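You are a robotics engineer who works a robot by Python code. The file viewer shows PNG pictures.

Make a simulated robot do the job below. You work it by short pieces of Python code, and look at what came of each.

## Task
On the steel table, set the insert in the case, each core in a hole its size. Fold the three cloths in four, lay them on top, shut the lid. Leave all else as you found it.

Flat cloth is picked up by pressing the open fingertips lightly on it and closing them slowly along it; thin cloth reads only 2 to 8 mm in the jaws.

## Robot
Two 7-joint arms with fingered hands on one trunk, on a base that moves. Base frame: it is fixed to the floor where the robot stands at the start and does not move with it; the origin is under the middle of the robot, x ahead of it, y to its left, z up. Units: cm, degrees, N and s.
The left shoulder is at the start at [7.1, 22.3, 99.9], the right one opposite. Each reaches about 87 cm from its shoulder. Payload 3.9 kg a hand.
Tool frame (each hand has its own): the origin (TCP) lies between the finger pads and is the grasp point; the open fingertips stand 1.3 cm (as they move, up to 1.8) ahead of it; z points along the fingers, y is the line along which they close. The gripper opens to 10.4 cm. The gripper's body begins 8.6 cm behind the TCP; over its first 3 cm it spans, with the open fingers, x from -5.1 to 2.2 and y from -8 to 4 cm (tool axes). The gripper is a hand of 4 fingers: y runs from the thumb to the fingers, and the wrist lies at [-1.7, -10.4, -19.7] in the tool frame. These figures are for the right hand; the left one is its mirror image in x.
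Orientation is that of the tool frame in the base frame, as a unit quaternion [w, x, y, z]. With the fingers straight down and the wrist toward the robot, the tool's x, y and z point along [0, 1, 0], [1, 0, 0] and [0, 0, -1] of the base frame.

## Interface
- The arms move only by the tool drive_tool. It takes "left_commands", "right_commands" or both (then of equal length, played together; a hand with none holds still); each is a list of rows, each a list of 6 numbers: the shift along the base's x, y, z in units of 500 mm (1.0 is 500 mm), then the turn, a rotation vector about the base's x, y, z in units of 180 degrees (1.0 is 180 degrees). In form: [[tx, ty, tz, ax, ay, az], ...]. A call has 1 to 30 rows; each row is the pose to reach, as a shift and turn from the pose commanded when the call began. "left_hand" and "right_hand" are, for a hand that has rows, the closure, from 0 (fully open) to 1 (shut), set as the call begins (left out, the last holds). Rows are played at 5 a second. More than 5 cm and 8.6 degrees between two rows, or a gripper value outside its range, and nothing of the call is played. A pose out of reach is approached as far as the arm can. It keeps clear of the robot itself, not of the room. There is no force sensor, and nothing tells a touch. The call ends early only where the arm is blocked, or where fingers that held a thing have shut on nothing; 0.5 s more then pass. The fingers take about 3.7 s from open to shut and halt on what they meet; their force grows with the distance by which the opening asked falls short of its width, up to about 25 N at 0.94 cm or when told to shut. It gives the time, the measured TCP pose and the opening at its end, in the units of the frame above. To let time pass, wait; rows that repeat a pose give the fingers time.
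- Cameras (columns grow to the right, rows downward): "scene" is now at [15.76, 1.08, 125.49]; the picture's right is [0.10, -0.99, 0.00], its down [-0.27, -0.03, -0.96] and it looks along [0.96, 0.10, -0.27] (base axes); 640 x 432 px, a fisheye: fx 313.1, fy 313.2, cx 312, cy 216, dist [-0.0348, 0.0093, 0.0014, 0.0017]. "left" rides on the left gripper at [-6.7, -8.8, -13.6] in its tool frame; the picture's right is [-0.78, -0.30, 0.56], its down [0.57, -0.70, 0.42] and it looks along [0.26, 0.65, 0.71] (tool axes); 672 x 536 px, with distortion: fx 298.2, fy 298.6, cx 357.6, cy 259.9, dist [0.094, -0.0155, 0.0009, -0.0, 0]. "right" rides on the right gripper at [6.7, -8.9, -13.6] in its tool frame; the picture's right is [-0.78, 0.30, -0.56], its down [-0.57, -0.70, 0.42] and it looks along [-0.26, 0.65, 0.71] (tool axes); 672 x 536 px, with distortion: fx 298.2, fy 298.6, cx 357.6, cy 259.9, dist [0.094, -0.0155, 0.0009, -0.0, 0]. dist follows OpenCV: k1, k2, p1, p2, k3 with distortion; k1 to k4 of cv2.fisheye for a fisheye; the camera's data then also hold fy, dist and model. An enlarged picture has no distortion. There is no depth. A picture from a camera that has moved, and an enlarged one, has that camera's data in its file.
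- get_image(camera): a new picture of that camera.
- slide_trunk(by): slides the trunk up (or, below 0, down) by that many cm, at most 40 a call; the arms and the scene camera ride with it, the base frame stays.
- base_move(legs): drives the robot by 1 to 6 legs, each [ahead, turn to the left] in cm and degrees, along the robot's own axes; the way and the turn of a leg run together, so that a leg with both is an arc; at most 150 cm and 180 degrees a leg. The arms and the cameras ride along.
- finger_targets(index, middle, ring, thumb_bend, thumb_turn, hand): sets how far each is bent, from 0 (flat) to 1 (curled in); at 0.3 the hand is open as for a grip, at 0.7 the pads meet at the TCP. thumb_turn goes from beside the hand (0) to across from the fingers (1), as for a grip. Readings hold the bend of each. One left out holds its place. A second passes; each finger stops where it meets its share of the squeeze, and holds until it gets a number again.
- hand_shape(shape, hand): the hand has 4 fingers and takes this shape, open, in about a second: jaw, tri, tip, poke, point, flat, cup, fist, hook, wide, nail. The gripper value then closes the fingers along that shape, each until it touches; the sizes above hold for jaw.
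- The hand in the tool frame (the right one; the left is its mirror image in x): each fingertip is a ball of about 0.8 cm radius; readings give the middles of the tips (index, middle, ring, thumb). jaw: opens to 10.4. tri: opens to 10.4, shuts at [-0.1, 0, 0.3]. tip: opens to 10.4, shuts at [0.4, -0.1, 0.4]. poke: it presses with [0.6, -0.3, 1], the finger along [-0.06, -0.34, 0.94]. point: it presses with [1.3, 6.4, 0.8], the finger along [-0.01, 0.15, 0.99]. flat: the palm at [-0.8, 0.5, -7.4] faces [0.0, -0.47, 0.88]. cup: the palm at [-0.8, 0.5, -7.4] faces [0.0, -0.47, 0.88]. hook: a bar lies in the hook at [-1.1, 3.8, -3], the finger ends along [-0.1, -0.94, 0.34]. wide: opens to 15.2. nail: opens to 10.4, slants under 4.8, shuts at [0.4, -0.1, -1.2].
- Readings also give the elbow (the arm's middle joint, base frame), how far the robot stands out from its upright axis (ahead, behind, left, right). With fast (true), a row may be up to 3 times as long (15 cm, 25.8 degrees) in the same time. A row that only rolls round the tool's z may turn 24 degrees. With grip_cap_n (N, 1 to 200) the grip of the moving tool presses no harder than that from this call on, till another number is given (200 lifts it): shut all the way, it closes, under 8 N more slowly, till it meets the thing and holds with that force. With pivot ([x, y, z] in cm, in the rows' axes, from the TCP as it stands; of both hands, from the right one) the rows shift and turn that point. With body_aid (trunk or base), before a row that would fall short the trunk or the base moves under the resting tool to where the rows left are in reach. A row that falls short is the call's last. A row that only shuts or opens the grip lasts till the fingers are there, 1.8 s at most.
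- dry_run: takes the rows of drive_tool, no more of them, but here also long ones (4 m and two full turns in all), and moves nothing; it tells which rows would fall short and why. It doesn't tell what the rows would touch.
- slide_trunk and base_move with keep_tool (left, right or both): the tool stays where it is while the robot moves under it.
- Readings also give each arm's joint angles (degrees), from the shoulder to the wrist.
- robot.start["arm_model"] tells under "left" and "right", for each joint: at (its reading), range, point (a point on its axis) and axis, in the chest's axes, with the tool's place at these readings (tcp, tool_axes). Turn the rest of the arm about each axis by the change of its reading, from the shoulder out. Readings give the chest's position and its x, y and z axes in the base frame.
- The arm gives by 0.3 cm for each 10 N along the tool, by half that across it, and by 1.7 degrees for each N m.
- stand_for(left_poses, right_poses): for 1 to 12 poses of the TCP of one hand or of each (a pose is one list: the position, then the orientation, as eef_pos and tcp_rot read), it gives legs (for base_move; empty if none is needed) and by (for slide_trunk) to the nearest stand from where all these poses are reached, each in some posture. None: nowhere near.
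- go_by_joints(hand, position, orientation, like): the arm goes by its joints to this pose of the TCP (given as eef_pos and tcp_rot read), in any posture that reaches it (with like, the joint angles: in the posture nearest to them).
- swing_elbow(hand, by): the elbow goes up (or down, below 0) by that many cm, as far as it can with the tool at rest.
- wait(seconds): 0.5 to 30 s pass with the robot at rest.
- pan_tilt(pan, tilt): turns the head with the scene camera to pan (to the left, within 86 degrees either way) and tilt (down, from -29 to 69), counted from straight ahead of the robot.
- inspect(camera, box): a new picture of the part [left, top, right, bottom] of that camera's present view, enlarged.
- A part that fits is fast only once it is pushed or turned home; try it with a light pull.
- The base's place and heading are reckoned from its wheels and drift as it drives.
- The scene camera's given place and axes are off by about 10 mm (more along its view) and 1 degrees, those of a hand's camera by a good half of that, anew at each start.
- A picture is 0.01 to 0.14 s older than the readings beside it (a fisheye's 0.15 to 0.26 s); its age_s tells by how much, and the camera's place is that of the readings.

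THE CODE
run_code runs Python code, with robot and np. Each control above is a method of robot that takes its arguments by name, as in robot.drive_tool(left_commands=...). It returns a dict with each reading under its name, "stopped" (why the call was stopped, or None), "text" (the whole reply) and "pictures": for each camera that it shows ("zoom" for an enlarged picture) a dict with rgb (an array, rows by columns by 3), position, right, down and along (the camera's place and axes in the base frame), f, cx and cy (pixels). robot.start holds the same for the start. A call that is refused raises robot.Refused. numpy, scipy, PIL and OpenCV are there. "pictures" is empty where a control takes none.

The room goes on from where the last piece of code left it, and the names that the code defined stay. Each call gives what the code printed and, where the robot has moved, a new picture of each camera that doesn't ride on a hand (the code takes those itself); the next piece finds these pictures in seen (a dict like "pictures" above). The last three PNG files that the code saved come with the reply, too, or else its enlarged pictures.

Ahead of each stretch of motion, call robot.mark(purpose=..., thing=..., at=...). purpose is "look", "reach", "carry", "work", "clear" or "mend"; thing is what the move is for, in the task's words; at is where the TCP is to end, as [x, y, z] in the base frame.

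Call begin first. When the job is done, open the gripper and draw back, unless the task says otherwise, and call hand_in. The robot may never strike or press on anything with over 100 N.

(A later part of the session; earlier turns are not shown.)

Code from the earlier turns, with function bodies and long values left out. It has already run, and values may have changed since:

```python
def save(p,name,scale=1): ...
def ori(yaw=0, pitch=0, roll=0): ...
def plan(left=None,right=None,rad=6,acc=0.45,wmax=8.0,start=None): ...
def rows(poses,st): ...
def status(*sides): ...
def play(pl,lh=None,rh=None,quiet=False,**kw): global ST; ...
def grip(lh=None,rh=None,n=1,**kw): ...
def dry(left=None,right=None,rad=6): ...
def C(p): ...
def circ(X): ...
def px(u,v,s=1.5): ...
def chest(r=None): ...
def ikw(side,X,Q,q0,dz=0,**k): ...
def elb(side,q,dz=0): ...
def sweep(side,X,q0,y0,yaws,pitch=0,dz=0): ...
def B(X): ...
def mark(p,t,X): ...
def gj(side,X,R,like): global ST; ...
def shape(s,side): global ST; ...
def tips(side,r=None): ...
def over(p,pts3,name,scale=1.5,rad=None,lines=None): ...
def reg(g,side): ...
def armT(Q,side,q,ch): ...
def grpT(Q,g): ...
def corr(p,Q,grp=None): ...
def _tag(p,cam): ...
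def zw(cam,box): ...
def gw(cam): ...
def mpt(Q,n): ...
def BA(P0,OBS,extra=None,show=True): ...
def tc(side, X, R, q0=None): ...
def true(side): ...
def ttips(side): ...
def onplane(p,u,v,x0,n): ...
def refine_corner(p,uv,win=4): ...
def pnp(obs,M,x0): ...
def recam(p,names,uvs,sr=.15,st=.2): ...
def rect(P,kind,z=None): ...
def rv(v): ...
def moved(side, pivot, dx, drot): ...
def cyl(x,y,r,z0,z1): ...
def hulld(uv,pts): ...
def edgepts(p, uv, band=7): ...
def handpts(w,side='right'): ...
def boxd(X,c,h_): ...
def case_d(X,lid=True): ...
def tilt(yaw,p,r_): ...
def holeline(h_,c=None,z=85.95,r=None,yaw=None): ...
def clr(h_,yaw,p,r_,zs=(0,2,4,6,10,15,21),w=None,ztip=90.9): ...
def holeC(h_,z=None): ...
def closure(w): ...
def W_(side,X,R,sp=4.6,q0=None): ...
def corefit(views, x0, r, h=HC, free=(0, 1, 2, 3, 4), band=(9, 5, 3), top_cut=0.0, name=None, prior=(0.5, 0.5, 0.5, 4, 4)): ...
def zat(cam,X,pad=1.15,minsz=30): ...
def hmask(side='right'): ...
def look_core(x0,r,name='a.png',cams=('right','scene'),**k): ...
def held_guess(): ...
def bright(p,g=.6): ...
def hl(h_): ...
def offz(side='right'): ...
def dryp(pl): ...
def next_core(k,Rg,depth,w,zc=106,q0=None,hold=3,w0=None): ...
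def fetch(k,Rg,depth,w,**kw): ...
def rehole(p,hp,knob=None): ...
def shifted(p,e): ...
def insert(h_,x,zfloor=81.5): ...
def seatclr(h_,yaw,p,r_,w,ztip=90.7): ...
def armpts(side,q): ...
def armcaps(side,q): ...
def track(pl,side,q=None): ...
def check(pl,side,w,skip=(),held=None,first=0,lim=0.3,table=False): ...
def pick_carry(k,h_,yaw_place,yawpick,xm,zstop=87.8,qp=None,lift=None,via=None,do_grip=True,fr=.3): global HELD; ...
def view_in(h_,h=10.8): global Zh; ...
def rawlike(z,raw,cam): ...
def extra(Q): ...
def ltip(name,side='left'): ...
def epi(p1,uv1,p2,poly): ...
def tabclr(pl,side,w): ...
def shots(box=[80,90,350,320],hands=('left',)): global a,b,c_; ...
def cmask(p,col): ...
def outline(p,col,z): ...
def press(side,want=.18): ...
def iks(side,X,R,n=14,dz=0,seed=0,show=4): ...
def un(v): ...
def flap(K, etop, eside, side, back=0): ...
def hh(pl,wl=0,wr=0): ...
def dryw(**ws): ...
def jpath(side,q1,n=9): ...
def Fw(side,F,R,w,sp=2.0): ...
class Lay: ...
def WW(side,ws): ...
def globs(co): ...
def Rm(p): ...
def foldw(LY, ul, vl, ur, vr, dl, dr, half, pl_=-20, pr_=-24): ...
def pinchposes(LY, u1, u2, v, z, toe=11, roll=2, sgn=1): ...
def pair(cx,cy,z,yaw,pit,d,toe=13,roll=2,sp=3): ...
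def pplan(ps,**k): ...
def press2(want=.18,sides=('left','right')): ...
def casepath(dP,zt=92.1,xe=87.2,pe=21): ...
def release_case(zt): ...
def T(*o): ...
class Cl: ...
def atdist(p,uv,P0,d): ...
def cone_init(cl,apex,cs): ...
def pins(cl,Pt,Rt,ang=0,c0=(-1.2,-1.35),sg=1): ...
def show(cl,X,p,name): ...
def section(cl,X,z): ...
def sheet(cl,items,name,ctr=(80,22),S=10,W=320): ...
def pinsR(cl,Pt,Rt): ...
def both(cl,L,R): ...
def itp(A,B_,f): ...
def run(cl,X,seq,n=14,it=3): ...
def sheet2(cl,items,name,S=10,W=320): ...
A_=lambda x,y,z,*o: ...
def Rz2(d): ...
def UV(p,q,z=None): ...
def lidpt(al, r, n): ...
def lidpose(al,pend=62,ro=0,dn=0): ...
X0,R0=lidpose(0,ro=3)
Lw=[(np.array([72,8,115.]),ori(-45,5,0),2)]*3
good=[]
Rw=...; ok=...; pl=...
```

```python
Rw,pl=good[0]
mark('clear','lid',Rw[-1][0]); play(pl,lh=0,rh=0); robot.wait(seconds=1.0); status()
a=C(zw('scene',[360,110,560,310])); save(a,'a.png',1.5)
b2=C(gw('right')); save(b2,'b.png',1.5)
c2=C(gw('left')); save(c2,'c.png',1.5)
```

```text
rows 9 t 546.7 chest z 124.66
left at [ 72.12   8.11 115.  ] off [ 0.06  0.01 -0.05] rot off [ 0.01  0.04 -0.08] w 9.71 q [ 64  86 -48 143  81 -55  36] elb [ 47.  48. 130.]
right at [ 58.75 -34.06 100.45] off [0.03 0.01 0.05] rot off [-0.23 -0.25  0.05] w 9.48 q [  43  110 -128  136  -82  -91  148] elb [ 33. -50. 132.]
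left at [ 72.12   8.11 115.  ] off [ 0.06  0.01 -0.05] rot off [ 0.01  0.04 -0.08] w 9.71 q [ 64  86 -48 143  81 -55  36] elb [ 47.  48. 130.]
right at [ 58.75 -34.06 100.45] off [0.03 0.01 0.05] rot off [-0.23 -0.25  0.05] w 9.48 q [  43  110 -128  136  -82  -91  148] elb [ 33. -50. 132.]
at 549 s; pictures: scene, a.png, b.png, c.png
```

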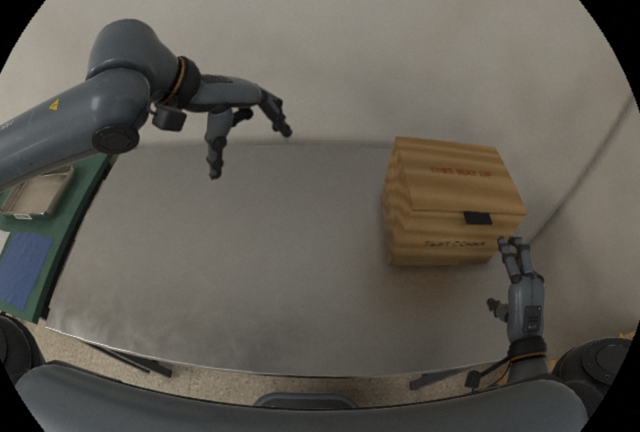

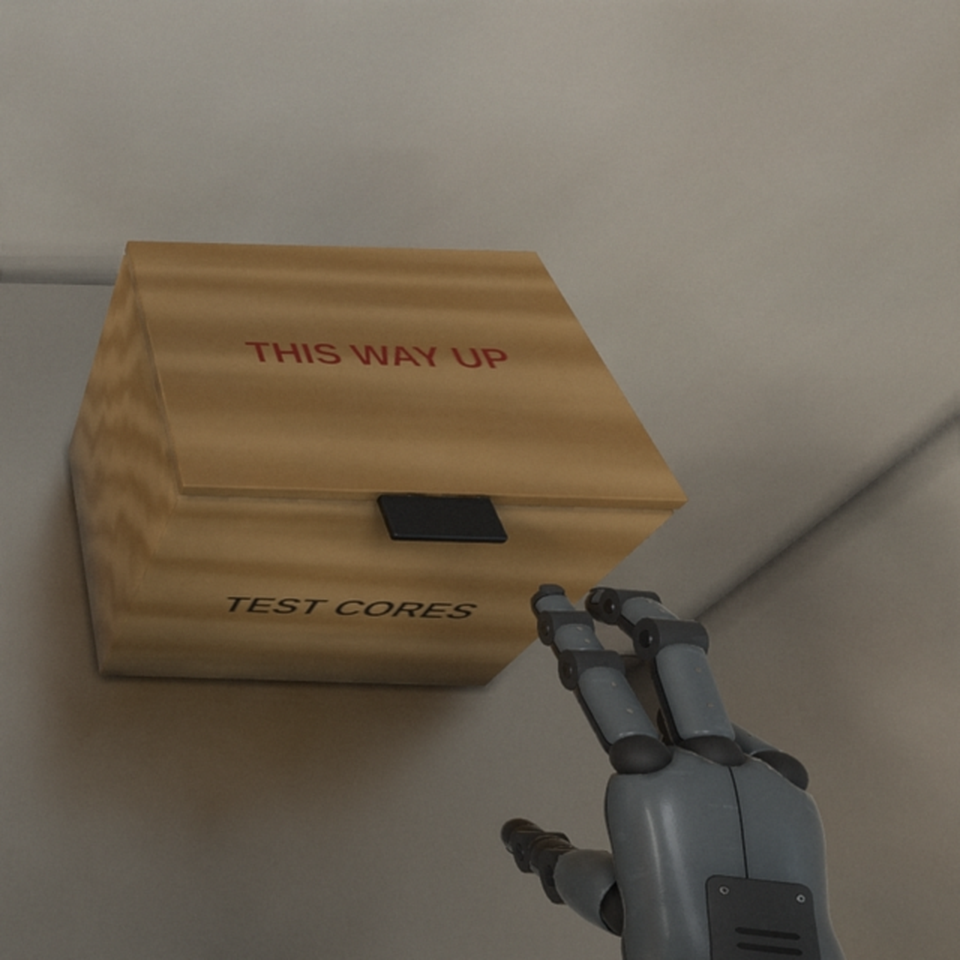

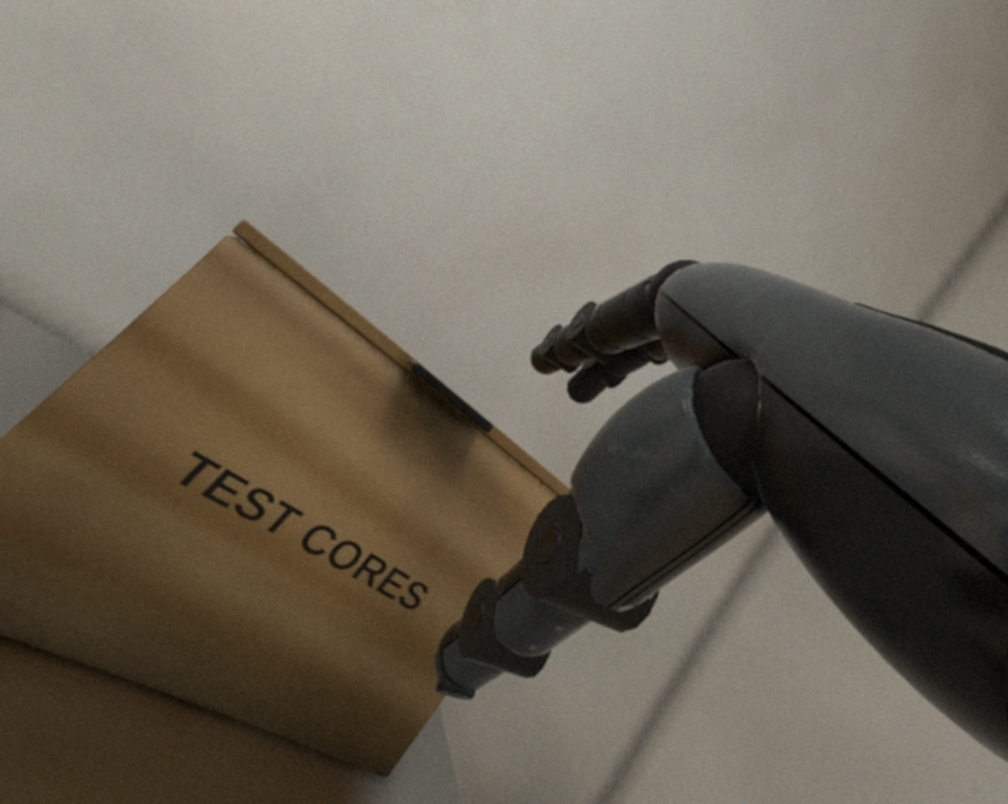

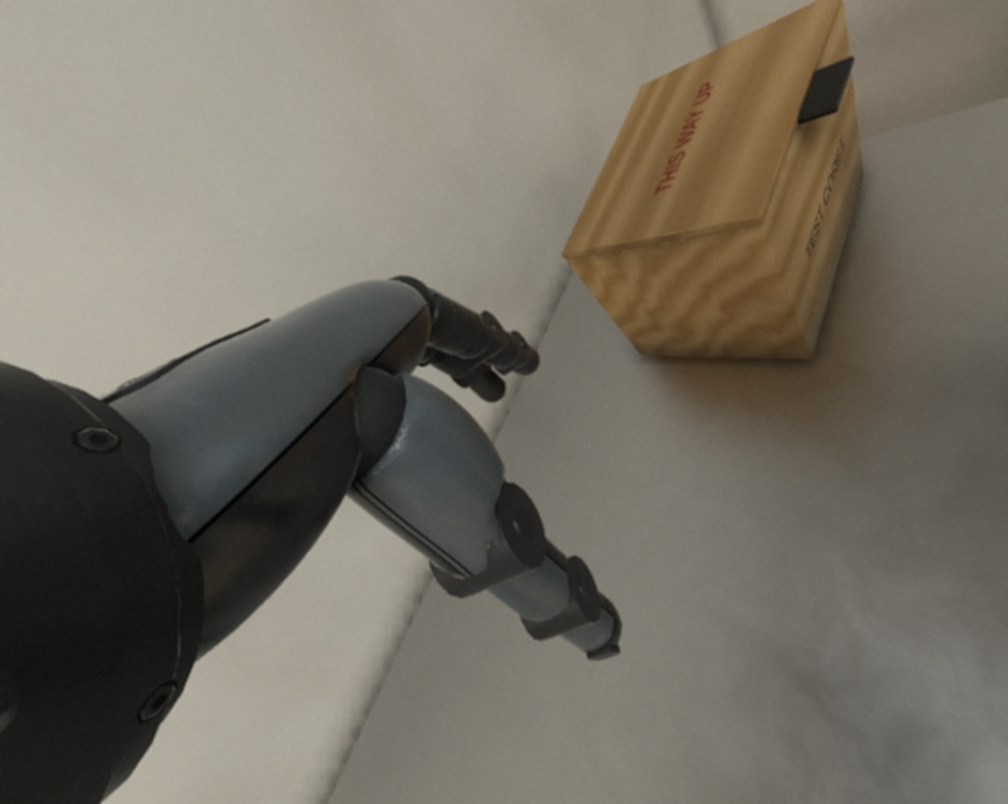

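Request:
hand_in()

```text
Handed in.
```

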